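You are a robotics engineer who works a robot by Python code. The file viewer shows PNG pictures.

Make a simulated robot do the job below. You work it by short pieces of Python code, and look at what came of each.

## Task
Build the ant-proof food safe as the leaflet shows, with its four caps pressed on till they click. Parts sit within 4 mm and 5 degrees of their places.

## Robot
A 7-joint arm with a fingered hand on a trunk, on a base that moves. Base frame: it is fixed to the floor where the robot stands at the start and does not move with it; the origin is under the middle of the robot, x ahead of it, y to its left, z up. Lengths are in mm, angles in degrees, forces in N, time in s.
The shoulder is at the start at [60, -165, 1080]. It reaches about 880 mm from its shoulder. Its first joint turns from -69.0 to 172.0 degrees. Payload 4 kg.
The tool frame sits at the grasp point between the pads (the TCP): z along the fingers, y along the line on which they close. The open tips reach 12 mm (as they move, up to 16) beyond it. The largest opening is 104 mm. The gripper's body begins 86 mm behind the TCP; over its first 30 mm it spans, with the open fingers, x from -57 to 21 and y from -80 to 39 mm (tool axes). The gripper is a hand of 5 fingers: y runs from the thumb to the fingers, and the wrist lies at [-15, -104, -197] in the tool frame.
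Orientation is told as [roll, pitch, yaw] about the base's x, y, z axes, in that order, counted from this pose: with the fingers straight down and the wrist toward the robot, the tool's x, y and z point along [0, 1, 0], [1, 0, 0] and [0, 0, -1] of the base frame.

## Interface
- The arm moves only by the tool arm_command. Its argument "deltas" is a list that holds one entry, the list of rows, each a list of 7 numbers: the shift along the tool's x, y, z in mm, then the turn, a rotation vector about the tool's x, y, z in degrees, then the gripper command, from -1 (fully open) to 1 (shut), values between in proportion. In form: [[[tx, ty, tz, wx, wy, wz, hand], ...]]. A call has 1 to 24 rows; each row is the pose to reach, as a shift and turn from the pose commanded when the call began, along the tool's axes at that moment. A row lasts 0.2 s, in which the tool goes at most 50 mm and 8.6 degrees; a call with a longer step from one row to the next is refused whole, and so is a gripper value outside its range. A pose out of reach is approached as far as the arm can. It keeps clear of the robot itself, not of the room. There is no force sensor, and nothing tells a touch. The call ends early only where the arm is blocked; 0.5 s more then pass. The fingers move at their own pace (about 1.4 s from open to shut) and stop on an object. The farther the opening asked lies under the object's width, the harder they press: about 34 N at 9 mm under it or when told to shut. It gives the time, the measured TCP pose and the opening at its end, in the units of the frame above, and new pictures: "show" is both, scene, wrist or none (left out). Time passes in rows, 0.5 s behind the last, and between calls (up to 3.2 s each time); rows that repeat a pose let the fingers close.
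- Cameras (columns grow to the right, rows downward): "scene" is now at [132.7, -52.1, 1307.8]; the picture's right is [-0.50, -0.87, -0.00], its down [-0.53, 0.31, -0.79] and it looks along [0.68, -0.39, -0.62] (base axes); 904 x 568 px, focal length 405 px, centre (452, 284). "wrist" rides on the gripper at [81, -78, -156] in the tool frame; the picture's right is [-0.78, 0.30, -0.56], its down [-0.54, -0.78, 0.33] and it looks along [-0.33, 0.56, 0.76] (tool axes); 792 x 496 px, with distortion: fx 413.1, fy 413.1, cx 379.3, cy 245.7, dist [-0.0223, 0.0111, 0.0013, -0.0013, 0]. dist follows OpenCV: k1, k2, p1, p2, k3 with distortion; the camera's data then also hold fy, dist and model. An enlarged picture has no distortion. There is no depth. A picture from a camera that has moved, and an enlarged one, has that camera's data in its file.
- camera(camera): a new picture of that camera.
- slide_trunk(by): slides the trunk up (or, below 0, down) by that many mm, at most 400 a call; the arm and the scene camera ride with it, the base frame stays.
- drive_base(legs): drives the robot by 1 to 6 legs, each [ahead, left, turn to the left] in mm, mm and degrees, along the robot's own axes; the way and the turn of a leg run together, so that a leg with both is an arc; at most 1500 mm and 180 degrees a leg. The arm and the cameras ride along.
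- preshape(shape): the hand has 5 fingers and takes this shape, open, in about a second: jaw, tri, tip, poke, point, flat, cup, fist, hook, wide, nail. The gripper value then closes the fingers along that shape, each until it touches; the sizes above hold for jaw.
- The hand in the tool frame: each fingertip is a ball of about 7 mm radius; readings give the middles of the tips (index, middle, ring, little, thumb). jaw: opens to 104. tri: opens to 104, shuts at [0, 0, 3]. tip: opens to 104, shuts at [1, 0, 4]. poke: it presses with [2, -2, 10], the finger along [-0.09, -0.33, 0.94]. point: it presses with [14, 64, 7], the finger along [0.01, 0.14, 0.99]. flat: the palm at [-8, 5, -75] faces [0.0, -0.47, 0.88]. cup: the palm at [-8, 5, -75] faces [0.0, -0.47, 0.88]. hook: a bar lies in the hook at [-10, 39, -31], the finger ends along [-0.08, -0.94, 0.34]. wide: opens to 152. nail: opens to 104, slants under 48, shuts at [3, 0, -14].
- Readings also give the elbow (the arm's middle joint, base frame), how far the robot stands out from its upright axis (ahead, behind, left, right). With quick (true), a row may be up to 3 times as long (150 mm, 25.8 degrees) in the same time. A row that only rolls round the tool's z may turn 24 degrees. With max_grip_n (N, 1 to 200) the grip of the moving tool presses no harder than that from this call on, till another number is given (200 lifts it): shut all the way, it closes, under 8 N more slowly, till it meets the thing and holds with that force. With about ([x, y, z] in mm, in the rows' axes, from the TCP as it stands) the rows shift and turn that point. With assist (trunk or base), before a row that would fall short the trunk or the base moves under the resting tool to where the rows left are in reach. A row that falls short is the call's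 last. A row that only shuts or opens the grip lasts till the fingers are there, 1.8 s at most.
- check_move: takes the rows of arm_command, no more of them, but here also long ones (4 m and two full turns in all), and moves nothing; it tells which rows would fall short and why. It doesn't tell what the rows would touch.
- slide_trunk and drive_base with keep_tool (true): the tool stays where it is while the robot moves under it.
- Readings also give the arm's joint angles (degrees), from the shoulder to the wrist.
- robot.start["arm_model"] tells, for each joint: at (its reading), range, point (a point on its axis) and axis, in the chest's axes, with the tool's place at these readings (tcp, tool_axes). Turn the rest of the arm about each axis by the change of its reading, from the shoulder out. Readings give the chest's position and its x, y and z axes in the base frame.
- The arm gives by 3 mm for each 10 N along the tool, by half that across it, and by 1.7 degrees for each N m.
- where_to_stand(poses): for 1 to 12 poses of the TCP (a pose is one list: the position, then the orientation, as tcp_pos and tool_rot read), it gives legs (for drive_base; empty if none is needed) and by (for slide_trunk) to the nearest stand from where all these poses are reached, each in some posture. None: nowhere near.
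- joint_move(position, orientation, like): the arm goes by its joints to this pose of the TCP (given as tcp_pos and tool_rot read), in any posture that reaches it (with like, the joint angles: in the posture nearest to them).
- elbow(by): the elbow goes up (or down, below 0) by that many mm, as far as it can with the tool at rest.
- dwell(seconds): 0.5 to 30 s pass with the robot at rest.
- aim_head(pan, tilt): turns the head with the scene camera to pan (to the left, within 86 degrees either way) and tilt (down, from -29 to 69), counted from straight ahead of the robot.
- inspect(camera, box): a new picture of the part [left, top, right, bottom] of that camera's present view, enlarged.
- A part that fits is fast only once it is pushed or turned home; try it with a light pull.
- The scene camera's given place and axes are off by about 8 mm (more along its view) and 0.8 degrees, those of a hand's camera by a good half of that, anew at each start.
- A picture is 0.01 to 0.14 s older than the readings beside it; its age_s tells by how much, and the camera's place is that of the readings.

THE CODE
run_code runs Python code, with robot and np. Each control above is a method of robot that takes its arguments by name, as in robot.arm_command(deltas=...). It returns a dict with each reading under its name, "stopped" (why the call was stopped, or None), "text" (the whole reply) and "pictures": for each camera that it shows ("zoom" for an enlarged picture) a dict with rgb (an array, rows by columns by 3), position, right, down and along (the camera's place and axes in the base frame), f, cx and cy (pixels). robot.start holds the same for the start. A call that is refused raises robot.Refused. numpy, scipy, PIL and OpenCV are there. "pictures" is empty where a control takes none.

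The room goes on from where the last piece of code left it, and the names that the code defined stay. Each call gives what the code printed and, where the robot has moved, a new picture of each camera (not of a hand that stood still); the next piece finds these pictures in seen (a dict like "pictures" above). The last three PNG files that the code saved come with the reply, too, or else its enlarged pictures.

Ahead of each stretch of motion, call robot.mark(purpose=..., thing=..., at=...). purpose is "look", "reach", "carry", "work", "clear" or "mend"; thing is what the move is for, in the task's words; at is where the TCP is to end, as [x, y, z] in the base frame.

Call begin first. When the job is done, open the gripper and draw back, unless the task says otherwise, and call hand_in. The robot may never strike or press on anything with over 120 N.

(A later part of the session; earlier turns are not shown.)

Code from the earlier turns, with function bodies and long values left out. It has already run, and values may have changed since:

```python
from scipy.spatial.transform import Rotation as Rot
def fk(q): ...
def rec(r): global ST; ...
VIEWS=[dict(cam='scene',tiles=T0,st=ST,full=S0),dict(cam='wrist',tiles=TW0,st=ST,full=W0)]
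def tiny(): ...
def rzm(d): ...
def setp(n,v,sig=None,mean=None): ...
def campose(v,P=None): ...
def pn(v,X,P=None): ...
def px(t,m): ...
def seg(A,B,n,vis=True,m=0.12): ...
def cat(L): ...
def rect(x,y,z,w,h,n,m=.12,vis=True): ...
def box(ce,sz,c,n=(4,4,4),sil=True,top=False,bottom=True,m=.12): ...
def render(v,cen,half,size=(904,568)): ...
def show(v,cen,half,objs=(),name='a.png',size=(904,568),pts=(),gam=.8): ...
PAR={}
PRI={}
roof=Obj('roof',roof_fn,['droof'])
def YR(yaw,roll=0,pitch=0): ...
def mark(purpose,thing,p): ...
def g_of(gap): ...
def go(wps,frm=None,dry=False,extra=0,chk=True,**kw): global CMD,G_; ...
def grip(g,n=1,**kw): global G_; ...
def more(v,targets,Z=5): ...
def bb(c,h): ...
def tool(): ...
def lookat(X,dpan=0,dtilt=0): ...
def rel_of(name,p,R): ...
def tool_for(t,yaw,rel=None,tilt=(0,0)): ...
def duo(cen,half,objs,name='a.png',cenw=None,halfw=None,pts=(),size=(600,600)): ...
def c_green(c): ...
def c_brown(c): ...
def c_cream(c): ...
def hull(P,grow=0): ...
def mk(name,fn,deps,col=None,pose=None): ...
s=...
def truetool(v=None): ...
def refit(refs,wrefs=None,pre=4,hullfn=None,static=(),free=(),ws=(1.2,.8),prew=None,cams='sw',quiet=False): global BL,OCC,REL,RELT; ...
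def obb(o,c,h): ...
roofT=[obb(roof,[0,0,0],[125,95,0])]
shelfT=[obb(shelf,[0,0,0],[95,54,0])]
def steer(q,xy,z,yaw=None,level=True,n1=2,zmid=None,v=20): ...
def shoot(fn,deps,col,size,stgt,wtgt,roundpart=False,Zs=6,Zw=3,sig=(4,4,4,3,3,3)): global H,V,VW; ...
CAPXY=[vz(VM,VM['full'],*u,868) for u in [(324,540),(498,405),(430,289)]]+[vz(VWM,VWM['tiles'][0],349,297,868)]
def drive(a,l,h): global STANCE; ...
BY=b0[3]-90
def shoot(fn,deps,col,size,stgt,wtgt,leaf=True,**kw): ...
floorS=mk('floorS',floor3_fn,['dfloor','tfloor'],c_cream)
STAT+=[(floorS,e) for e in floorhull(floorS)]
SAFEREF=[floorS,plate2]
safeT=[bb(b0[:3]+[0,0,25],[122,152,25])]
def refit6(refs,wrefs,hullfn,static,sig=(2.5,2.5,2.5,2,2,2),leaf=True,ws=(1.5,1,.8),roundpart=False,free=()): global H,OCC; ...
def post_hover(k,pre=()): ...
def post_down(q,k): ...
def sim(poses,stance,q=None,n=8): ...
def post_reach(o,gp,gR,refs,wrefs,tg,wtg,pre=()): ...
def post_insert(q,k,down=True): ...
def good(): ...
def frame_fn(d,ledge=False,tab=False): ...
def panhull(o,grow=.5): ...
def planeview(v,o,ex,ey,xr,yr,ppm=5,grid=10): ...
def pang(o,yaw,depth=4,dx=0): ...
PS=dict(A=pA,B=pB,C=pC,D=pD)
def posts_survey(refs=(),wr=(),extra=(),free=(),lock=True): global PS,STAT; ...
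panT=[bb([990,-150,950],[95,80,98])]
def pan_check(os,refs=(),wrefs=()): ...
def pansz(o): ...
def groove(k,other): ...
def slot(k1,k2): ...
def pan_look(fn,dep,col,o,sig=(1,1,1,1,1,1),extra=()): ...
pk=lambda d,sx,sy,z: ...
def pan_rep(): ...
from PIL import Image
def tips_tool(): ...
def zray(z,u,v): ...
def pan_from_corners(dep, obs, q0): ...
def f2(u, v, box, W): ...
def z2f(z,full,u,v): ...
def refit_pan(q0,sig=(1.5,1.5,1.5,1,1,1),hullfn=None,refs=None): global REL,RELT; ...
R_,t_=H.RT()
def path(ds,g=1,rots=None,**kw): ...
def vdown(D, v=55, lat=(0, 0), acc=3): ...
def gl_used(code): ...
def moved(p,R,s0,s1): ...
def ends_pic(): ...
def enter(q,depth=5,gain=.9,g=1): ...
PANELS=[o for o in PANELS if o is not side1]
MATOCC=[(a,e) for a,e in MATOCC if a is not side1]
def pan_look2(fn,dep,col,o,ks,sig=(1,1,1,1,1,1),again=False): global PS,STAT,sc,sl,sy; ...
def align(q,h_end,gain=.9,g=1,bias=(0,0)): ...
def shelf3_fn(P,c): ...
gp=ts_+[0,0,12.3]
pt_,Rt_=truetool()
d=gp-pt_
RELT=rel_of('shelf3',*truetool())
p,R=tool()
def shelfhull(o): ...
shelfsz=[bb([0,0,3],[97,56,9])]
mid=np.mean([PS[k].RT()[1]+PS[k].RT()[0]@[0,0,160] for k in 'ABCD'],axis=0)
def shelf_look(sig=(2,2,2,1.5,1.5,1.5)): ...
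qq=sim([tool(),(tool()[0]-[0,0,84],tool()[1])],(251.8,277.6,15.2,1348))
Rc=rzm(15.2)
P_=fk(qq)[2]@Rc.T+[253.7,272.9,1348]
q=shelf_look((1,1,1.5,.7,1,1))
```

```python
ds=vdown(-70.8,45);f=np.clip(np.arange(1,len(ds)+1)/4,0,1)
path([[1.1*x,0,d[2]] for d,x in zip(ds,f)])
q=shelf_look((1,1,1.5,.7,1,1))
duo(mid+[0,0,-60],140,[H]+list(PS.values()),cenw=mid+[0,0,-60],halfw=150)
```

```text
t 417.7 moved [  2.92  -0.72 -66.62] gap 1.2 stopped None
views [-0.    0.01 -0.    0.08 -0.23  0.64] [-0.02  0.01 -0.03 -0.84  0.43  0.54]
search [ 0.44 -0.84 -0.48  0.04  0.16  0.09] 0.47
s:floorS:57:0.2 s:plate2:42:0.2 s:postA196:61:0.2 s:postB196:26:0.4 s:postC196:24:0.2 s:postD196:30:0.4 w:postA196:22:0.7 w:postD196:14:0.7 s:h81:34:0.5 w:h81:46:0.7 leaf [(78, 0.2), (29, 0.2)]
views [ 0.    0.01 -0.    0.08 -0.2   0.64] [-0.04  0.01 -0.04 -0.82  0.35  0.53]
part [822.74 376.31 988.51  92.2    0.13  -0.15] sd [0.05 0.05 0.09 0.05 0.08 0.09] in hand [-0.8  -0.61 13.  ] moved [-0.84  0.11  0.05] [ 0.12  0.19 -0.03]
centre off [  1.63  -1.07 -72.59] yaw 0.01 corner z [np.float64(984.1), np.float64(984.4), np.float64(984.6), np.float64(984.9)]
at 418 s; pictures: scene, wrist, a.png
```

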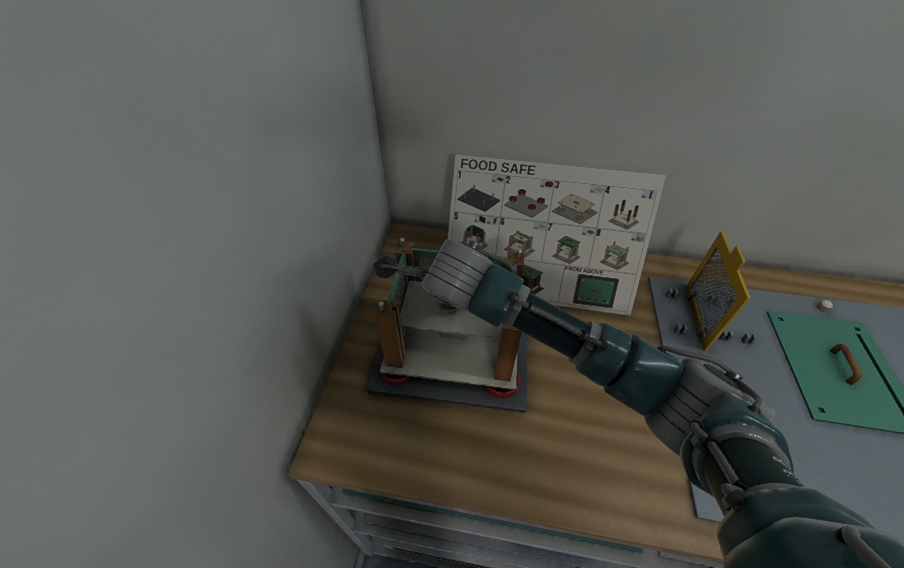

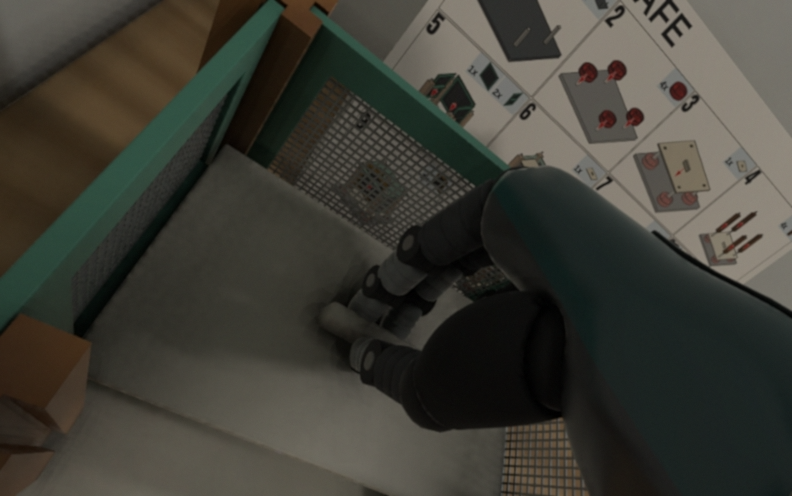

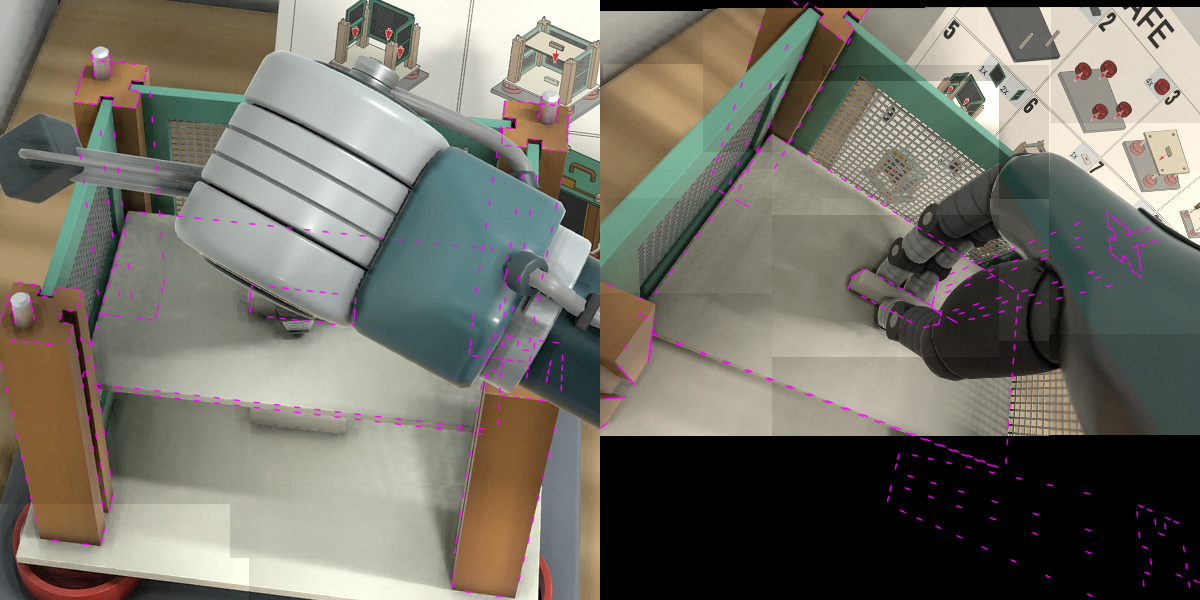

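```python
path([[-.7,.5,-.3],[-1.1,.8,-.8]])
p,R=tool()
mark('clear','shelf',[800,250,1150])
grip(g_of(17))
go([dict(p=p+[0,0,105],R=R,v=90),dict(p=[800,230,1150],R=YR(45),v=170,g=g_of(28))])
setp('shelfS',[mid[0]+.5,mid[1]-.3,988.1,BY+90,0,0],[2,2,1,1.5,.6,.6]);shelfS=mk('shelfS',shelf3_fn,['dshelf','tshelf','drib2'],c_cream)
STAT.extend([(shelfS,e) for e in shelfhull(shelfS)])
posts_survey(refs=[shelfS],extra=[obb(shelfS,[0,0,0],[95,54,5])],free=['shelfS'])
print(PAR['shelfS'],PAR['shelfS'][:2]-mid[:2])
show(V,mid+[0,0,-50],190,list(PS.values())+[shelfS],name='a.png')
print([(v['id'],v['cam'],v['st']['time'],len(v['tiles'])) for v in VIEWS[-22:]])
```

```text
t 418.2 moved [-0.36  1.65 -1.6 ] gap 1.2 stopped None
gap 21.6 tips [[7.7, 15.5, 3.9], [-9.2, 15.6, 4.5], [-25.4, -6.1, -57.1], [-37.2, -7.9, -64.1], [-0.2, -19.1, 2.0]] tcp [821.62 379.54 998.85] None
t 423.3 tcp [ 799.88  227.57 1148.61] err [-0.12 -2.43 -1.39] rot err [-0.04 -0.26 -0.1 ] gap 25.4 q [48, 59, -38, 116, 67, -75, 15] elb z 1236.7
s:floorS:59:0.2 s:plate2:54:0.2 s:postA212:62:0.2 s:postB212:46:0.7 s:postC212:33:0.1 s:postD212:32:0.2 s:shelfS:70:0.3 leaf [(52, 0.2), (24, 0.2)]
views [ 0.02  0.01 -0.    0.17  0.02  0.29] [ 0.05 -0.03 -0.03 -0.45 -0.4  -0.1 ]
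A foot [ 0.4  -0.04] top [ 0.29 -0.03] yaw 0.07 z 901.11
B foot [ 0.25 -0.74] top [ 0.03 -0.13] yaw -2.34 z 901.05
C foot [-0.06 -0.12] top [-0.04 -0.14] yaw -0.36 z 901.1
D foot [0.77 0.2 ] top [ 0.49 -0.08] yaw 0.29 z 901.11
[822.35 376.51 988.86  92.63  -0.02  -0.54] [ 1.28 -0.8 ]
[(192, 'scene', 382.9, 12), (193, 'wrist', 382.9, 14), (194, 'scene', 386.3, 12), (195, 'wrist', 386.3, 17), (196, 'scene', 391.3, 14), (197, 'wrist', 391.3, 3), (198, 'scene', 396.4, 6), (199, 'wrist', 396.4, 1), (200, 'scene', 399.0, 6), (201, 'wrist', 399.0, 5), (202, 'scene', 402.0, 6), (203, 'wrist', 402.0, 5), (204, 'scene', 412.3, 12), (205, 'wrist', 412.3, 16), (206, 'scene', 414.3, 11), (207, 'wrist', 414.3, 19), (208, 'scene', 415.4, 11), (209, 'wrist', 415.4, 23), (210, 'scene', 417.7, 11), (211, 'wrist', 417.7, 21), (212, 'scene', 423.3, 15), (213, 'wrist', 423.3, 3)]
at 423 s; pictures: scene, wrist, a.png
```

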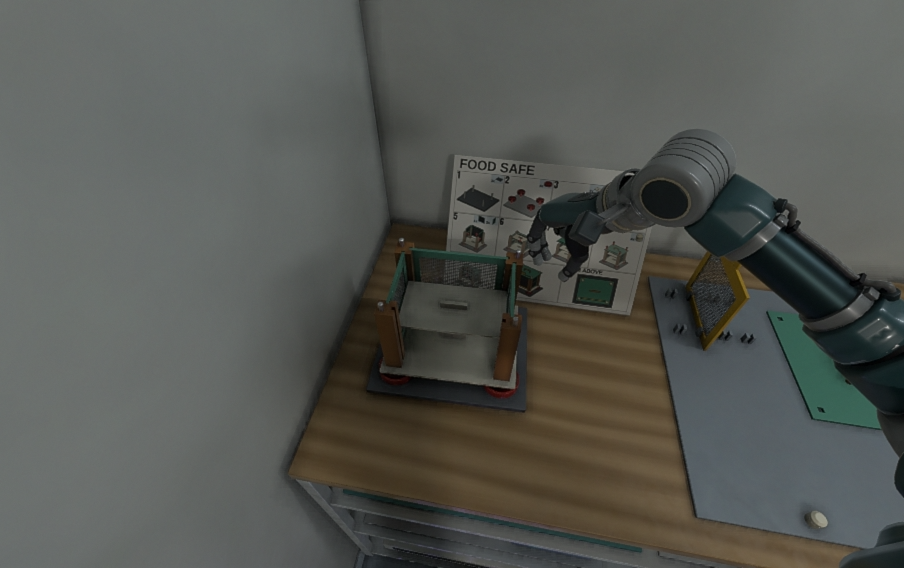

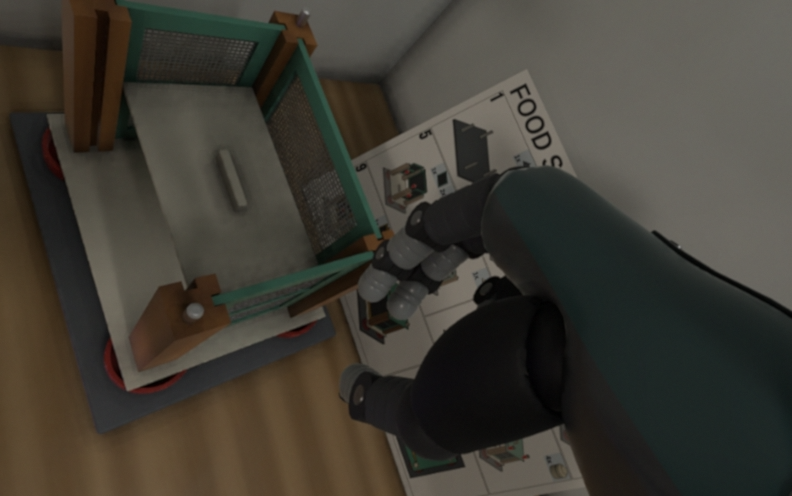

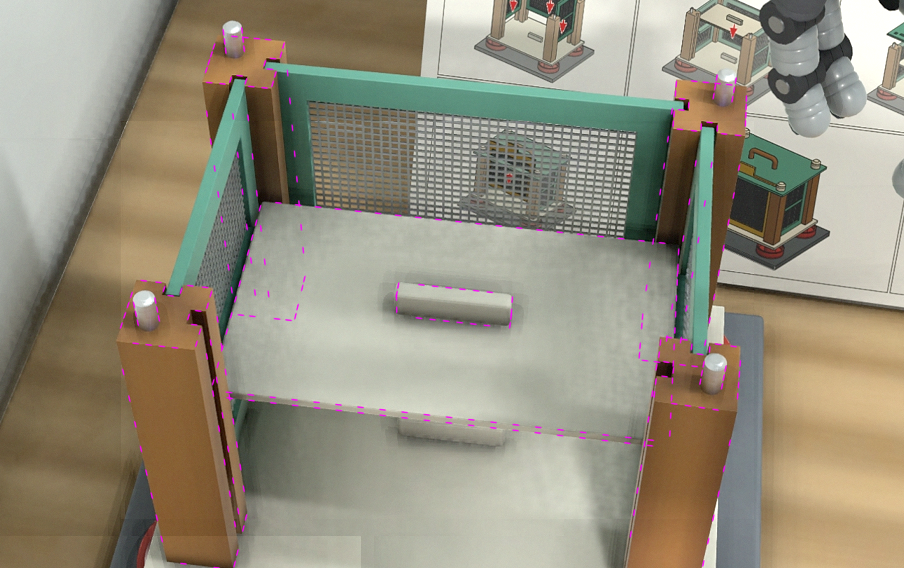

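```python
def studpos(k,z=160):
    R,t=PS[k].RT();so=PAR['dpost'][5];return t+R@[so,so,z]
more(VW,[bb(studpos(k)+[0,0,0],[22,22,22]) for k in 'ABD'],5)
ims=[]
for k in 'ABCD':
    show(V,studpos(k,160),24,[PS[k]],name='t.png',size=(300,300));a_=np.array(Image.open('t.png'))
    show(VW,studpos(k,160),24,[PS[k]],name='t.png',size=(300,300));b_=np.array(Image.open('t.png'))
    ims.append(np.vstack([a_,b_]))
Image.fromarray(np.hstack(ims)).save('a.png')
rc=PAR[roof.name][:3]
ims=[]
for i in (198,201,199):
    show(VIEWS[i],rc+[0,0,15],60,[roof],name='t.png',size=(450,450));ims.append(np.array(Image.open('t.png')))
Image.fromarray(np.hstack(ims)).save('b.png')
import os;os.remove('t.png')
print(PAR['droof'],PAR[roof.name])
```

```text
[249.52 190.   209.49 150.21  10.14 183.59 -70.13   8.65] [ 906.99 -382.69  865.64   -0.18    0.      0.  ]
at 423 s; pictures: a.png, b.png
```

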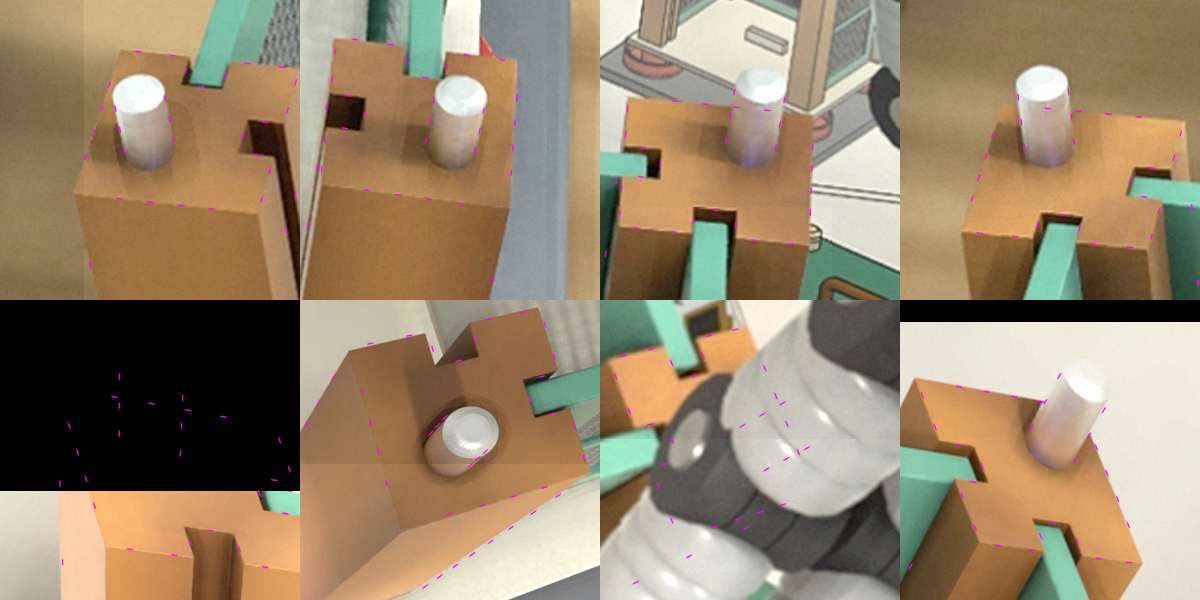

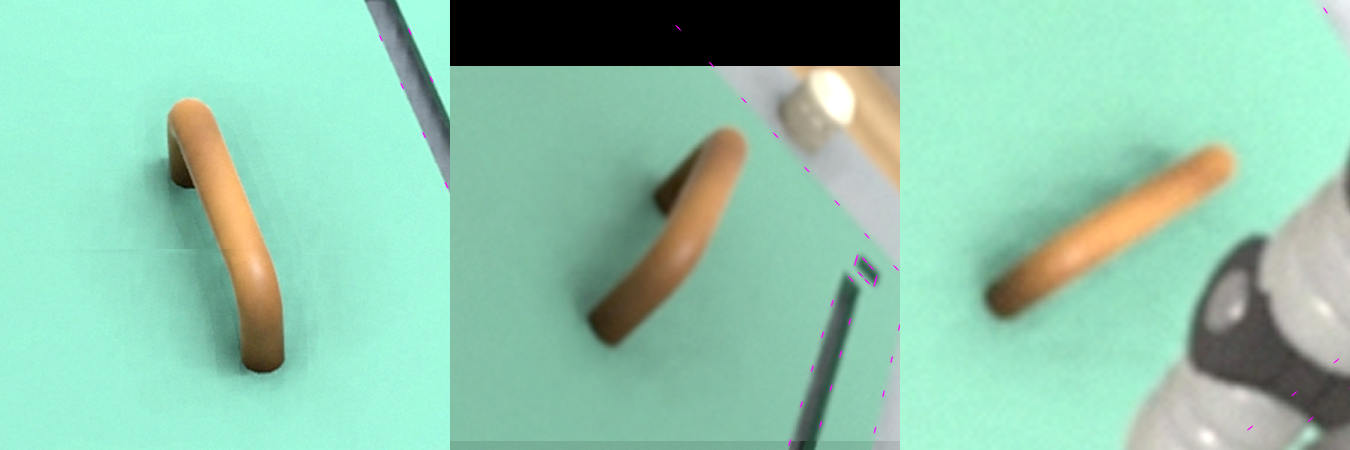

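```python
setp('dhandle',[40,36,14,5.5,0,0],[6,8,6,1.5,2,2])
def handle_line(P):
    hx,h,rc,r,ox,oy=P['dhandle'];C=[];T=[]
    for s in(-1,1):
        for f in(.25,.55,.85): C.append([s*hx,0,(h-rc)*f]);T.append([0,0,1])
        for a in np.radians([15,35,55,75]): C.append([s*(hx-rc+rc*np.cos(a)),0,h-rc+rc*np.sin(a)]);T.append([-s*np.sin(a),0,np.cos(a)])
    for f in np.linspace(-.9,.9,7): C.append([f*(hx-rc),0,h]);T.append([1,0,0])
    return np.array(C)+[ox,oy,0],np.array(T,float),r
def handle_fn(P,c):
    C,T,r=handle_line(P);n=np.cross(T,np.array(c)-C);nn=np.linalg.norm(n,axis=1)[:,None];n=n/nn;ok=nn[:,0]/np.linalg.norm(np.array(c)-C,axis=1)>.35
    return np.vstack([C+r*n,C-r*n]),np.vstack([T,T]),np.r_[ok,ok]
handle=mk(roof.name,handle_fn,['dhandle'],c_brown)
# fit by masks
import cv2
from scipy.optimize import minimize
def brownmask(im):
    im=im.astype(float);return (im[...,0]>im[...,1]*1.08)&(im[...,0]>im[...,2]*1.3)
data=[]
for i in (198,201,199):
    v=VIEWS[i];R_,t_=roof.RT()
    best=None
    for tl in list(v['tiles'])+[v['full']]:
        u=px(tl,pn(v,bb([0,0,20],[52,10,25])@R_.T+t_));h_,w_=tl['rgb'].shape[:2]
        if u.min()>0 and u[:,0].max()<w_ and u[:,1].max()<h_ and (best is None or tl['f']>best[0]['f']): best=(tl,u)
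    tl,u=best;x0,y0=np.floor(u.min(0)).astype(int);x1,y1=np.ceil(u.max(0)).astype(int);m=brownmask(tl['rgb'][y0:y1,x0:x1]);print(i,tl['f'],m.shape,m.sum())
    yy,xx=np.mgrid[y0:y1,x0:x1];data.append((v,tl,m,np.c_[xx.ravel(),yy.ravel()].astype(float)))
def dense(x):
    hx,h,rc,r,ox,oy=x;a=np.linspace(0,np.pi/2,10);z=np.linspace(2,h-rc,10);xs=np.linspace(-(hx-rc),hx-rc,20)
    C=[np.c_[np.full(10,s*hx),np.zeros(10),z] for s in(-1,1)]+[np.c_[s*(hx-rc+rc*np.cos(a)),np.zeros(10),h-rc+rc*np.sin(a)] for s in(-1,1)]+[np.c_[xs,np.zeros(20),np.full(20,h)]]
    return np.vstack(C)+[ox,oy,0]
def cost(x):
    C=dense(x)@R_.T+t_;tot=0
    for v,tl,m,G in data:
        u=px(tl,pn(v,C));cp=campose(v)[1];k=tl['f']/((C-cp)@campose(v)[0][:,2]) if False else tl['f']/np.linalg.norm(C-cp,axis=1)
        st=max(1,len(G)//6000);d=(np.linalg.norm(G[::st,None]-u[None],axis=2)/k-x[3]).min(1);s=1/(1+np.exp(np.clip(d/.4,-30,30)));tot+=np.mean((s-m.ravel()[::st])**2)/m.mean()
    return tot
s=minimize(cost,PAR['dhandle'],method='Powell',options=dict(xtol=.02,ftol=1e-3,maxfev=900));print(s.x.round(2),s.fun)
setp('dhandle',s.x,[1,1,1,.5,.5,.5])
ims=[]
for i in (198,201,199):
    show(VIEWS[i],rc+[0,0,15],60,[roof,handle],name='t.png',size=(450,450));ims.append(np.array(Image.open('t.png')))
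Image.fromarray(np.hstack(ims)).save('b.png');os.remove('t.png')
```

```text
198 404.6 (51, 24) 126
Traceback (most recent call last):
  File "code156", line 25, in <module>
    tl,u=best;x0,y0=np.floor(u.min(0)).astype(int);x1,y1=np.ceil(u.max(0)).astype(int);m=brownmask(tl['rgb'][y0:y1,x0:x1]);print(i,tl['f'],m.shape,m.sum())
    ^^^^
TypeError: cannot unpack non-iterable NoneType object
at 423 s; pictures: none, as the robot has not moved
```

```python
o=render(VIEWS[198],rc+[0,0,15],60,(450,450))
print(type(o),[type(x) for x in o] if isinstance(o,tuple) else (o.keys() if hasattr(o,'keys') else o.shape))
if isinstance(o,tuple):
    for x in o: print(x.shape if hasattr(x,'shape') else x)
```

```text
<class 'dict'> dict_keys(['f', 'cx', 'cy', 'rgb'])
at 423 s; pictures: none, as the robot has not moved
```

```python
def rays(v,tl,G):
    R,p,k=campose(v);m=(G+.5-[tl['cx'],tl['cy']])/tl['f']
    # local inverse of pn by two Newton steps
    m0=m.copy()
    for _ in range(3):
        d=np.c_[m0,np.ones(len(m0))]@R.T;m0=m0+(m-pn(v,p+d*500))
    d=np.c_[m0,np.ones(len(m0))]@R.T;return p,d/np.linalg.norm(d,axis=1)[:,None]
R_,t_=roof.RT();data=[]
for i in (198,201,199):
    v=VIEWS[i];tl=render(v,rc+[0,0,15],60,(150,150));m=brownmask(np.array(tl['rgb']));yy,xx=np.mgrid[:150,:150]
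    keep=cv2.dilate(m.astype(np.uint8),np.ones((21,21),np.uint8)).astype(bool)
    if i==201: keep&=~((xx>105)&(yy<52))
    p_,d_=rays(v,tl,np.c_[xx[keep],yy[keep]].astype(float));data.append((p_,d_,m[keep]))
def cost(x):
    C=dense(x)@R_.T+t_;tot=0
    for (p_,d_,m),w_,sh in zip(data,(1,1,.3),(np.zeros(3),np.r_[x[6:8],0],np.r_[x[8:10],0])):
        E=C+sh-p_;dd=np.sqrt(np.maximum((E**2).sum(1)[None]-(d_@E.T)**2,0)).min(1)-x[3];s=1/(1+np.exp(np.clip(dd/.4,-30,30)));tot+=w_*np.sum((s-m)**2)/m.sum()
    return tot+.01*np.sum(np.array(x[6:8])**2)+.002*np.sum(np.array(x[8:10])**2)
dense0=dense
def dense(x): return dense0(x[:6])
s=minimize(cost,np.r_[PAR['dhandle'],0,0,0,0],method='Powell',options=dict(xtol=.02,ftol=1e-3,maxfev=1500));print(s.x.round(2),s.fun)
setp('dhandle',s.x[:6],[1,1,1,.5,.5,.5])
ims=[]
for i in (198,201,199):
    show(VIEWS[i],rc+[0,0,15],60,[roof,handle],name='t.png',size=(450,450));ims.append(np.array(Image.open('t.png')))
Image.fromarray(np.hstack(ims)).save('b.png');os.remove('t.png')
```

```text
Traceback (most recent call last):
  File "code158", line 19, in <module>
    dense0=dense
           ^^^^^
NameError: name 'dense' is not defined
at 423 s; pictures: none, as the robot has not moved
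```

```python
def dense(x):
    hx,h,rc_,r,ox,oy=x[:6];a=np.linspace(0,np.pi/2,10);z=np.linspace(2,h-rc_,10);xs=np.linspace(-(hx-rc_),hx-rc_,20)
    C=[np.c_[np.full(10,s*hx),np.zeros(10),z] for s in(-1,1)]+[np.c_[s*(hx-rc_+rc_*np.cos(a)),np.zeros(10),h-rc_+rc_*np.sin(a)] for s in(-1,1)]+[np.c_[xs,np.zeros(20),np.full(20,h)]]
    return np.vstack(C)+[ox,oy,0]
s=minimize(cost,np.r_[PAR['dhandle'],0,0,0,0],method='Powell',options=dict(xtol=.02,ftol=1e-3,maxfev=1500));print(s.x.round(2),s.fun)
setp('dhandle',s.x[:6],[1,1,1,.5,.5,.5])
ims=[]
for i in (198,201,199):
    show(VIEWS[i],rc+[0,0,15],60,[roof,handle],name='t.png',size=(450,450));ims.append(np.array(Image.open('t.png')))
Image.fromarray(np.hstack(ims)).save('b.png');os.remove('t.png')
```

```text
[34.04 24.4   7.37  5.29  1.12 -0.36  0.42 -0.44 -0.34  0.98] 0.1936829568908134
at 423 s; pictures: b.png
```

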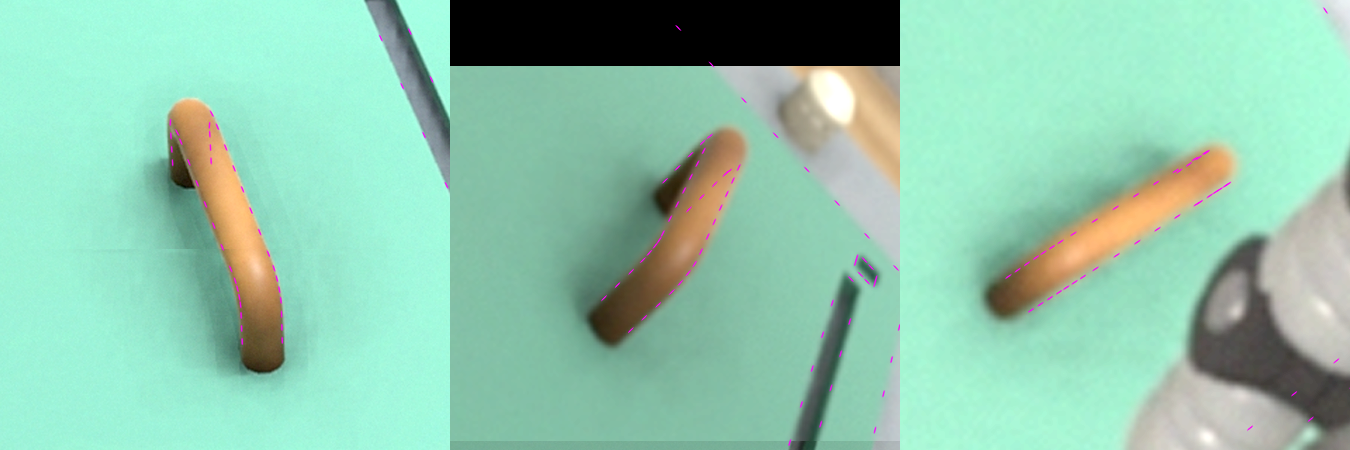

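```python
setp('dhandle',[34.5,24.7,7.5,5.25,0,0],[1,1,1,.5,.5,.5])
gp=t_+[0,0,24.7+1.8];gR=YR(PAR[roof.name][3]+90);print(gp)
p,R=tool()
for st in [(250,-280,15),(255,-200,5),(260,-150,0),(260,-250,5),(260,-330,20)]:
    print(st)
    pp,RR=moved(p,R,(251.8,277.6,15.2),st)
    qb=sim([(pp,RR),(gp+[0,0,70],gR),(gp,gR),(gp+[0,0,50],gR),(np.array([790,-300,1150.]),YR(0))],st+(1348,))
pp,RR=moved([790,-300,1150.],YR(0),(255,-200,5),(250,290,15))
qc=sim([(pp,RR),(np.array([821,377,1140.]),YR(2.2)),(np.array([821,377,1094.]),YR(2.2))],(250,290,15,1349),qb)
print(ST['stands out'],ST['trunk travel left (down, up)'])
```

```text
[ 906.99 -382.69  892.14]
(250, -280, 15)
[ 798. -332. 1149.] q [49, 62, -41, 117, 69, -72, 16] margin 27 err 0.0 elbow [ 566. -672. 1249.]
[ 907. -383.  962.] q [51, 42, -48, 56, 96, -74, -77] margin 32 err 0.0 elbow [ 616. -578. 1195.]
[ 907. -383.  892.] q [47, 35, -42, 44, 91, -73, -86] margin 41 err 0.0 elbow [ 616. -544. 1166.]
[ 907. -383.  942.] q [48, 39, -42, 53, 91, -75, -79] margin 40 err 0.0 elbow [ 614. -566. 1180.]
[ 790. -300. 1150.] q [68, 53, -64, 123, 46, -96, 76] margin 19 err 0.0 elbow [ 622. -621. 1275.]
(255, -200, 5)
[ 786. -346. 1149.] q [49, 62, -41, 117, 69, -72, 16] margin 27 err 0.0 elbow [ 498. -641. 1250.]
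[ 907. -383.  962.] q [59, 33, -51, 42, 96, -80, -89] margin 33 err 0.0 elbow [ 605. -507. 1207.]
[ 907. -383.  892.] q [58, 23, -45, 22, 89, -78, -102] margin 20 err 0.0 elbow [ 620. -457. 1192.]
[ 907. -383.  942.] q [57, 30, -45, 38, 90, -81, -91] margin 23 err 0.0 elbow [ 606. -494. 1195.]
[ 790. -300. 1150.] q [66, 53, -62, 122, 48, -90, 65] margin 22 err 0.0 elbow [ 561. -600. 1269.]
(260, -150, 0)
[ 776. -342. 1149.] q [49, 62, -41, 117, 69, -72, 16] margin 27 err 0.0 elbow [ 463. -610. 1250.]
[ 907. -383.  962.] q [64, 26, -52, 28, 95, -84, -98] margin 26 err 0.0 elbow [ 609. -453. 1222.]
[ 907. -383.  892.] q [66, 15, -41, 2, 83, -81, -116] margin 0 err 14.4 elbow [ 634. -390. 1228.]
[ 907. -383.  942.] q [62, 22, -39, 22, 82, -86, -103] margin 0 err 9.9 elbow [ 615. -431. 1214.]
[ 790. -300. 1150.] q [63, 53, -57, 121, 49, -87, 58] margin 23 err 0.0 elbow [ 523. -577. 1259.]
(260, -250, 5)
[ 791. -396. 1149.] q [49, 62, -41, 117, 69, -72, 16] margin 27 err 0.0 elbow [ 503. -691. 1250.]
[ 907. -383.  962.] q [57, 31, -53, 48, 95, -77, -81] margin 32 err 0.0 elbow [ 610. -550. 1199.]
[ 907. -383.  892.] q [54, 24, -48, 34, 90, -75, -92] margin 32 err 0.0 elbow [ 614. -510. 1176.]
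[ 907. -383.  942.] q [55, 29, -48, 45, 90, -78, -84] margin 34 err 0.0 elbow [ 609. -538. 1186.]
[ 790. -300. 1150.] q [72, 45, -69, 121, 47, -93, 73] margin 22 err 0.0 elbow [ 600. -616. 1279.]
(260, -330, 20)
[ 810. -334. 1149.] q [50, 62, -41, 117, 69, -72, 16] margin 27 err 0.0 elbow [ 609. -693. 1249.]
[ 907. -383.  962.] q [47, 46, -46, 65, 95, -70, -69] margin 31 err 0.0 elbow [ 633. -624. 1192.]
[ 907. -383.  892.] q [42, 39, -41, 55, 91, -68, -78] margin 45 err 0.0 elbow [ 627. -593. 1157.]
[ 907. -383.  942.] q [43, 43, -40, 63, 90, -72, -71] margin 43 err 0.0 elbow [ 628. -611. 1172.]
[ 790. -300. 1150.] q [71, 51, -68, 124, 46, -100, 83] margin 15 err 0.0 elbow [ 667. -628. 1282.]
[ 794.  284. 1150.] q [75, 55, -72, 122, 51, -86, 69] margin 22 err 0.0 elbow [ 623.  -58. 1301.]
[ 821.  377. 1140.] q [89, 36, -91, 108, 52, -85, 86] margin 24 err 0.0 elbow [ 678.   40. 1346.]
[ 821.  377. 1094.] q [83, 36, -91, 107, 46, -83, 87] margin 30 err 0.0 elbow [ 676.   41. 1314.]
[580.0, 240.0, 240.0, 534.0] [-842.0, 68.0]
at 423 s; pictures: none, as the robot has not moved
```

```python
mark('reach','roof',gp)
drive(250,-270,12);lookat([880,-380,865])
def roof3_fn(P,c):
    L,W,hx,hy,hs,sl,sy0,sw=P['droof'][:8];T=P['troof'][0]
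    return cat([box((0,0,-T/2),(L,W,T),c,(24,18,0),top=True,m=.03)]+[rect(sx*hx/2,sy*hy/2,0,hs,hs,3,.25) for sx in(-1,1) for sy in(-1,1)]+[seg((-sl/2,sy0+s*sw/2,0),(sl/2,sy0+s*sw/2,0),8) for s in(-1,1)]+[seg((s*sl/2,sy0-sw/2,0),(s*sl/2,sy0+sw/2,0),1) for s in(-1,1)])
setp('troof',[7.],[.6])
roof3=mk(roof.name,roof3_fn,['droof','troof'],c_green)
capT=[bb(c,[16,16,14]) for c in CAPXY]
shoot(None,None,None,None,roofT+capT,roofT,Zs=6,Zw=2.5,leaf=True)
refit([roof3,handle],[roof3,handle],static=[],pre=3)
V_roof0,VW_roof0=V,VW
go([dict(p=gp+[0,0,70],R=gR,v=200,g=g_of(24)),dict(p=gp+[0,0,20],R=gR,v=70,g=g_of(24))])
shoot(None,None,None,None,roofT+capT,roofT+capT,Zs=6,Zw=3,leaf=True)
refit([roof3,handle],[roof3,handle],static=[],pre=3)
pt_,Rt_=truetool();print(Rt_.T@(gp-pt_),Rot.from_matrix(Rt_.T@gR).as_rotvec(degrees=True),ST['fingertips'])
duo(t_,140,[roof3,handle],cenw=t_+[0,0,15],halfw=80)
```

```text
robot T [ 241.8 -246.1] 11.5 chest [ 246.71 -251.92 1347.  ] tcp T [ 790.08 -328.39 1148.8 ] rot [-0.1 -0.1 18. ] yawT 41.5 gap 25.4 q [ 48.  59. -38. 116.  67. -75.  15.] elbow [ 538. -649. 1236.] t 427.7 None
s:roof:190:0.6 s:roof:32:1.5 w:roof:89:0.3 w:roof:19:1.5 leaf [(86, 0.2), (3, 0.4)]
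views [-0.02 -0.03 -0.02 -0.11 -0.42  0.46] [-0.02 -0.08 -0.05  1.28 -1.24 -0.79]
t 432.5 tcp [ 908.1  -383.06  913.87] err [ 1.11 -0.38  1.73] rot err [ 0.15 -0.12  0.26] gap 23.1 q [52, 33, -43, 40, 90, -77, -89] elb z 1176.7
s:roof:158:0.6 s:roof:34:0.9 w:roof:50:0.4 w:roof:22:2.6 leaf [(86, 0.2)]
views [-0.02 -0.01 -0.   -0.16 -0.41  0.58] [ 0.66  0.45  0.38 -1.69  2.29 -0.3 ]
[ 0.9   0.28 21.27] [1.03 0.06 0.19] [[8.3, 21.0, 4.1], [-8.5, 18.4, 4.2], [-25.4, -6.9, -55.0], [-36.9, -7.7, -61.8], [-0.2, -19.6, 3.0]]
at 433 s; pictures: scene, wrist, a.png
```

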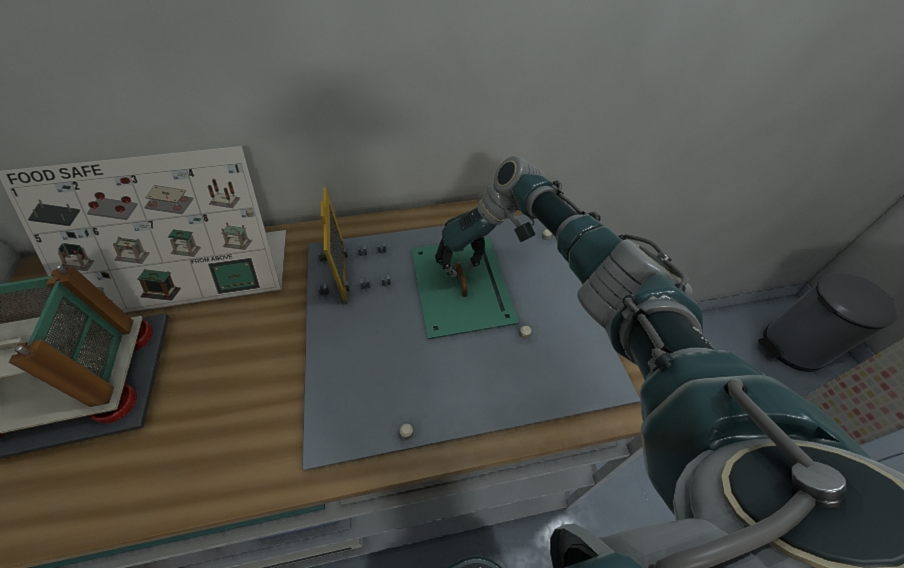

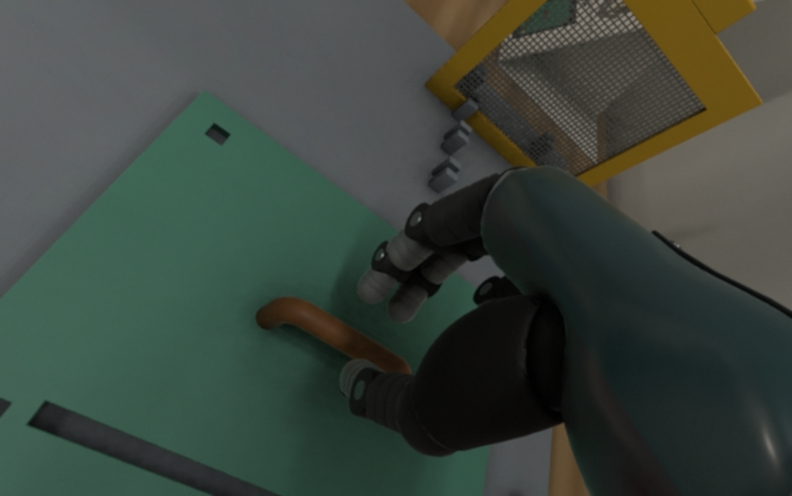

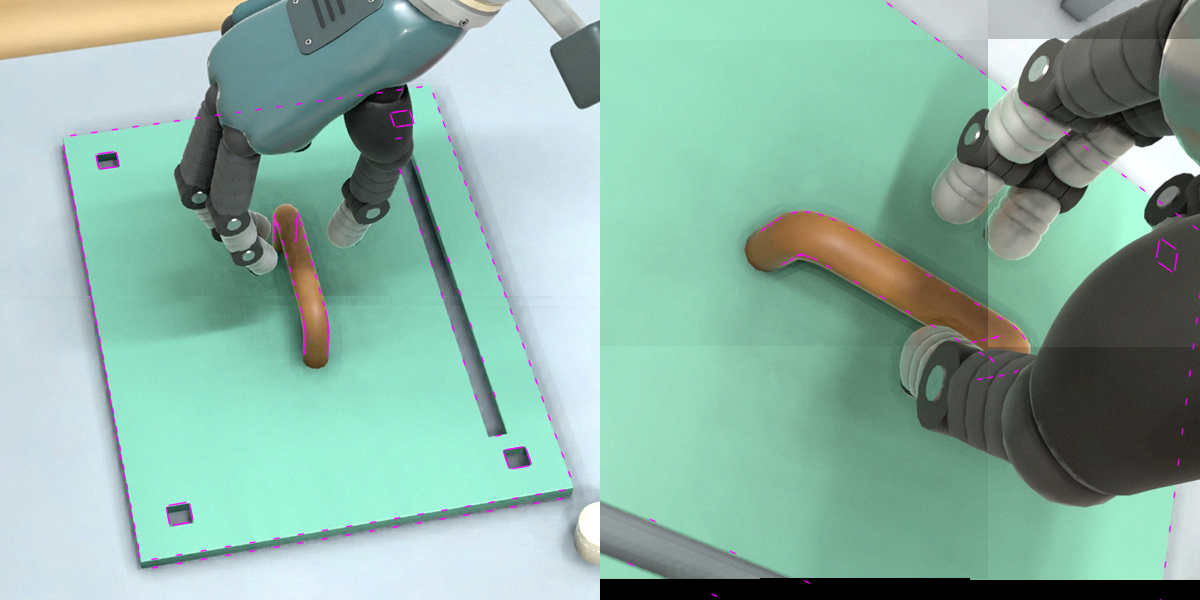

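```python
setp('dhandle',PAR['dhandle'],[1.5,2,3,.7,.3,.3])
PRI['droof']=(PAR['droof'].copy(),np.array([.5,.5,.3,.3,.3,.5,.3,.3]))
PAR['v%d'%VW['id']]=np.zeros(6)
refit([roof3],[roof3],static=[],pre=3,free=['troof'])
refit([roof3,handle],[roof3,handle],static=[],pre=3,free=['dhandle','droof','troof'])
refit([roof3,handle],[roof3,handle],static=[],pre=2,free=['dhandle','droof','troof'])
print(PAR['dhandle'],PAR['droof'],PAR['troof'])
gp=t_+[0,0,PAR['dhandle'][1]+1.8]
pt_,Rt_=truetool();print(Rt_.T@(gp-pt_),Rot.from_matrix(Rt_.T@gR).as_rotvec(degrees=True))
duo(t_,140,[roof3,handle],cenw=t_+[0,0,15],halfw=60)
```

```text
s:roof:161:0.6 w:roof:49:0.2 leaf [(86, 0.2)]
views [-0.03 -0.01 -0.01 -0.07 -0.56  0.68] [ 0.14 -0.04 -0.05  0.83 -0.31 -0.39]
s:roof:161:0.4 s:roof:35:0.8 w:roof:50:0.2 w:roof:25:0.5 leaf [(86, 0.2)]
views [-0.02 -0.03 -0.02  0.19 -0.56  0.91] [0.27 0.07 0.04 0.05 0.3  0.07]
s:roof:161:0.5 s:roof:34:0.8 w:roof:50:0.2 w:roof:26:0.7 leaf [(86, 0.2)]
views [-0.02 -0.03 -0.02  0.18 -0.52  0.91] [ 0.37  0.15  0.11 -0.42  0.75  0.13]
[34.41 25.56  9.47  5.72 -0.01  0.45] [249.32 189.63 209.57 150.04  10.18 182.93 -69.93   8.64] [6.01]
[ 1.04 -0.34 20.71] [0.56 0.07 0.34]
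at 433 s; pictures: a.png
```

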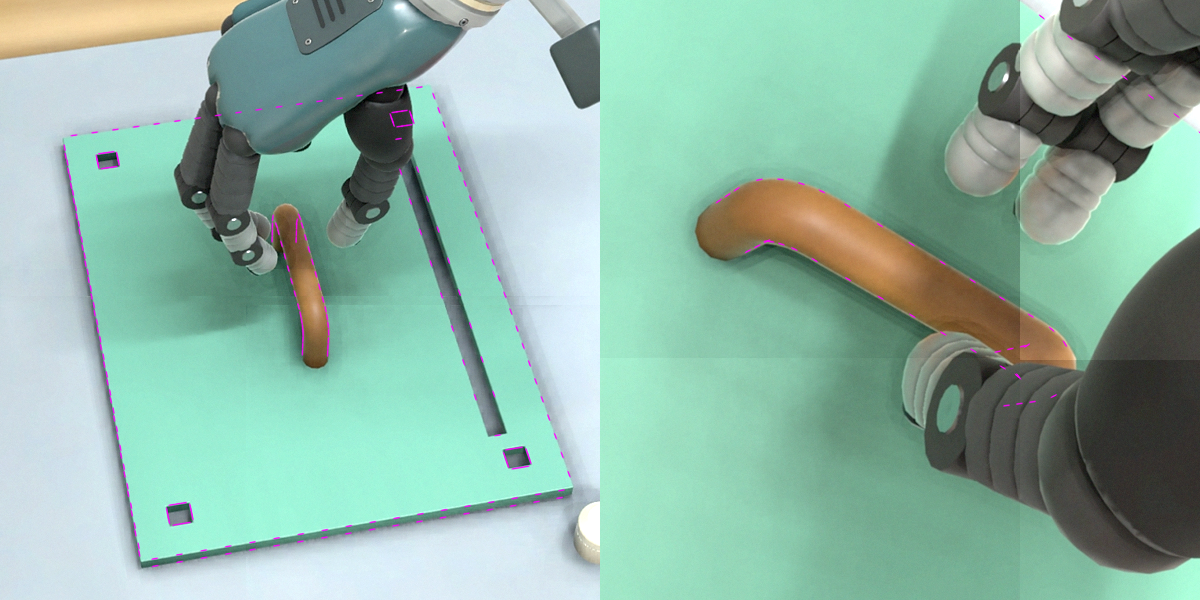

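```python
PRI[roof.name]=(PAR[roof.name].copy()-[0,0,.8,0,0,0],np.array([2,2,.5,.5,1e-5,1e-5]))
refit([roof3],[roof3],static=[],pre=2,free=['droof','troof',roof.name]);print(PAR[roof.name],PAR['droof'],PAR['troof'])
dz=865.64-PAR[roof.name][2];PAR['dhandle'][1]+=dz
pt_,Rt_=truetool();d=gp-pt_;print(d)
path([[d[0]*.6,d[1]*.6,d[2]*.25],[d[0],d[1],d[2]*.6],[d[0],d[1],d[2]*.9],d],g=g_of(24))
grip(1,max_grip_n=22)
shoot(None,None,None,None,roofT,roofT,Zs=6,Zw=2.5,leaf=True)
refit([roof3],[roof3],static=[],pre=3)
RELT=rel_of(roof.name,*truetool());REL=rel_of(roof.name,*tool());print(RELT)
mark('carry','roof',[821,377,1094])
path(vdown(35,60),g=1);print(ST['fingertips'])
def roofhull(o):
    R,t=o.RT();L,W=PAR['droof'][:2];return [hull(bb([0,0,-3],[L/2,W/2,3])@R.T+t,1)]
roofsz=[bb([0,0,-3],[127,97,5])]
shoot(roof3_fn,['droof','troof'],c_green,roofsz,panT,[],Zs=5,Zw=2.5)
q=refit6(PANELS,[],roofhull,MATOCC,(2,2,2,2,2,2))
duo(tool()[0]-[0,0,25],150,[H])
```

```text
s:roof:162:0.4 w:roof:49:0.2 leaf [(86, 0.1)]
views [-0.02 -0.01  0.   -0.07 -0.28  0.45] [0.13 0.01 0.   0.14 0.3  0.32]
[ 907.2  -382.98  864.73   -0.22    0.      0.  ] [249.45 189.97 209.56 150.3   10.2  182.81 -70.05   8.7 ] [5.98]
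[ -1.33   0.02 -20.7 ]
t 433.6 moved [ -1.82  -0.71 -21.12] gap 23.1 stopped None
gap 5.6 tips [[9.0, 11.5, 4.2], [-7.8, 10.8, 3.9], [-23.8, -7.3, -60.7], [-36.1, -8.4, -67.4], [0.8, -9.8, 3.0]] tcp [ 905.84 -383.24  893.02] None
s:roof:135:2.6 w:roof:40:0.3 leaf [(86, 0.2)]
views [-0.03  0.03  0.01 -0.27 -0.36 -0.56] [ 0.83 -0.08 -0.7  -0.93  2.17  0.61]
(array([[-1.  , -0.02, -0.  ],
       [-0.02,  1.  ,  0.01],
       [ 0.  ,  0.01, -1.  ]]), array([-1.61, -0.7 , 27.16]))
t 436.6 moved [-0.33  0.48 33.63] gap 5.1 stopped None
[[9.0, 11.5, 4.2], [-7.8, 10.8, 3.9], [-25.5, -5.8, -64.5], [-37.7, -4.8, -71.1], [0.8, -9.8, 3.0]]
views [-0.02 -0.02 -0.01 -0.16 -0.49  0.74] [0. 0. 0. 0. 0. 0.]
search [-0.21  1.61 -0.53 -1.27  0.84  0.52] 0.79
s:door:96:0.4 s:h82:160:0.3 w:h82:46:0.4 leaf [(85, 0.1)]
views [-0.02 -0.02 -0.01 -0.16 -0.44  0.74] [0.13 0.02 0.01 1.47 0.25 0.06]
part [ 907.11 -382.    899.64   -0.87   -1.16    0.55] sd [0.28 0.07 0.29 0.03 0.07 0.06] in hand [-0.42 -0.01 27.81] moved [1.2  0.69 0.65] [ 0.99  0.38 -0.4 ]
at 437 s; pictures: scene, wrist, a.png
```

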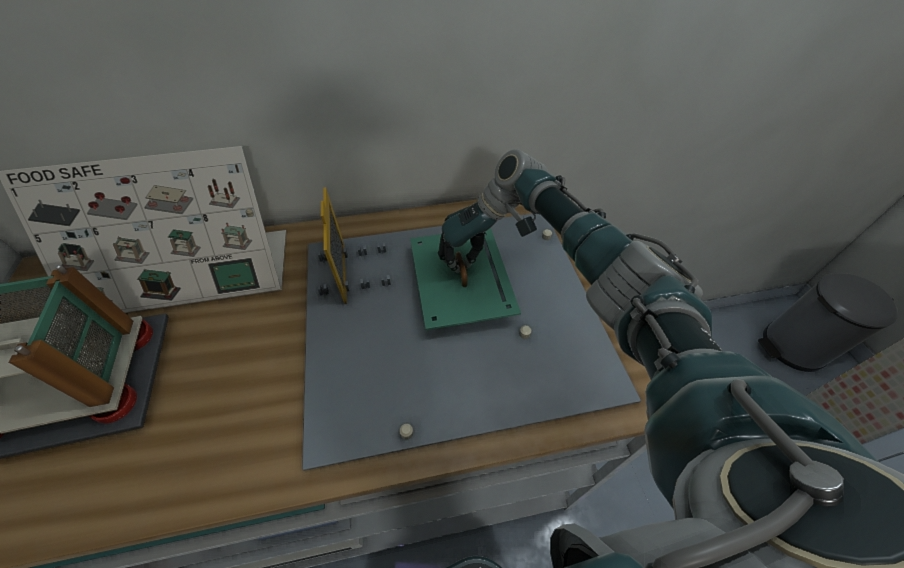

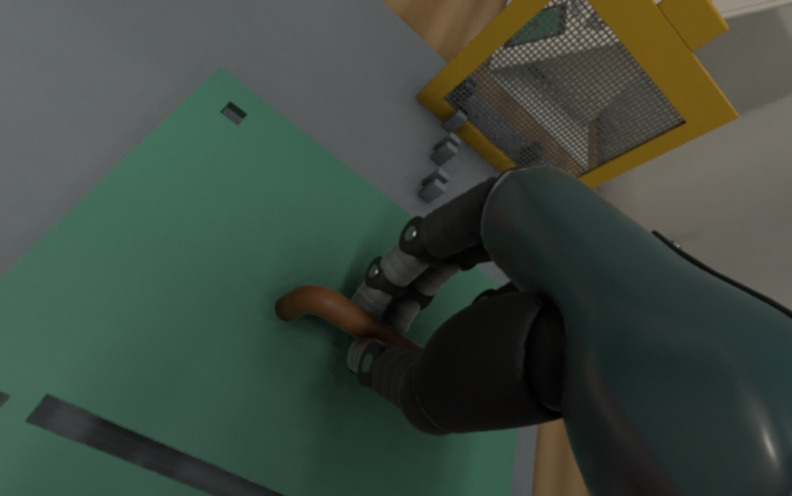

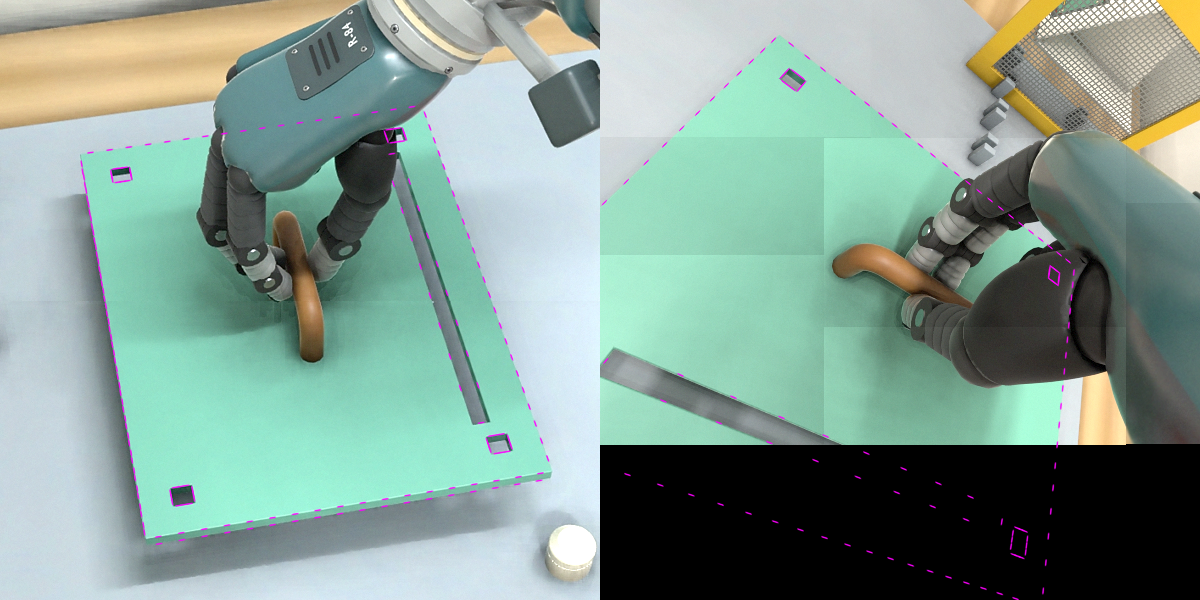

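```python
p,R=tool()
go([dict(p=p+[-15,5,70],R=YR(80),v=110),dict(p=[795,-290,1152],R=YR(-2),v=130)])
drive(250,290,15);lookat([820,377,1050])
studs=np.array([studpos(k) for k in 'ABCD']);smid=studs.mean(0)
def stud_yaw():
    a=(studs[1]-studs[0])+(studs[2]-studs[3]);b=(studs[3]-studs[0])+(studs[2]-studs[1]);return (np.degrees(np.arctan2(a[1],a[0]))*2+np.degrees(np.arctan2(b[1],b[0]))-90)/3
ry=stud_yaw();print(studs,smid,ry)
go([dict(tool_for([smid[0],smid[1],1122],ry),v=110),dict(tool_for([smid[0],smid[1],1103],ry),v=40)])
def roof_rep():
    R,t=H.RT();hx,hy=PAR['droof'][2:4];F=rzm(BY)
    for k,(a,b),s in zip('ABCD',((-1,-1),(1,-1),(1,1),(-1,1)),studs): print(k,(F.T@(t+R@[a*hx/2,b*hy/2,-6]-s)).round(2),end='  ')
    print()
def roof_look(sig=(2,2,2,1.5,1.5,1.5)):
    ps=list(PS.values())
    shoot(roof3_fn,['droof','troof'],c_green,roofsz,safeT+[obb(x,[0,0,120],[15,15,58]) for x in ps],[obb(x,[0,0,150],[15,15,28]) for x in ps],Zs=6,Zw=3)
    q=refit6(SAFEREF+ps,None,roofhull,STAT,sig);roof_rep();return q
q=roof_look((2.5,2.5,2,2,2.5,2))
duo(smid+[0,0,20],160,[H]+list(PS.values()),cenw=smid+[0,0,30],halfw=150)
```

```text
t 442.5 tcp [ 794.49 -288.48 1152.18] err [-0.51  1.52  0.18] rot err [-0.02  0.18  0.11] gap 5.2 q [54, 42, -45, 120, 38, -105, 63] elb z 1201.1
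robot T [254.6 286.5] 15.1 chest [ 256.49  284.36 1346.3 ] tcp T [ 807.3   283.53 1153.3 ] rot [ -0.1   0.2 -21.6] yawT 1.9 gap 0.0 q [  54.   42.  -45.  120.   38. -105.   63.] elbow [ 622.   -6. 1205.] t 446.2 None
[[ 742.18  479.41 1061.11]
 [ 749.72  269.75 1061.06]
 [ 899.63  275.22 1061.1 ]
 [ 892.16  485.1  1061.12]] [ 820.92  377.37 1061.1 ] -87.92330799203506
t 449.7 tcp [ 818.21  377.65 1128.41] err [-1.31 -1.51 -1.57] rot err [-0.16  0.25 -0.13] gap 0.0 q [58, 28, -53, 109, 28, -105, 65] elb z 1187.0
views [ 0.01  0.05 -0.01 -0.34  0.01  0.36] [ 0.02  0.02  0.04  1.13 -0.04 -1.02]
search [-1.53 -1.66 -0.57  0.57 -0.28 -0.56] 0.04
s:floorS:56:0.3 s:plate2:31:0.1 s:postA212:41:0.1 s:postB212:21:1.1 s:h83:7:0.0 leaf [(29, 0.2), (27, 0.1)]
views [ 0.02  0.04 -0.01 -0.26  0.05  0.35] [ 0.02  0.02  0.04  1.12 -0.07 -1.02]
part [ 816.6   375.26 1101.76  -88.56   -0.23    0.75] sd [2.88 0.65 2.66 0.44 2.25 1.31] in hand [-1.42 -2.12 28.11] moved [-1.   -2.11  0.3 ] [-0.11  0.92  0.44]
A [-3.41 -1.09 36.33]  B [-5.68 -0.82 33.63]  C [-5.41 -2.52 32.98]  D [-3.21 -3.01 35.7 ]
at 450 s; pictures: scene, wrist, a.png
```

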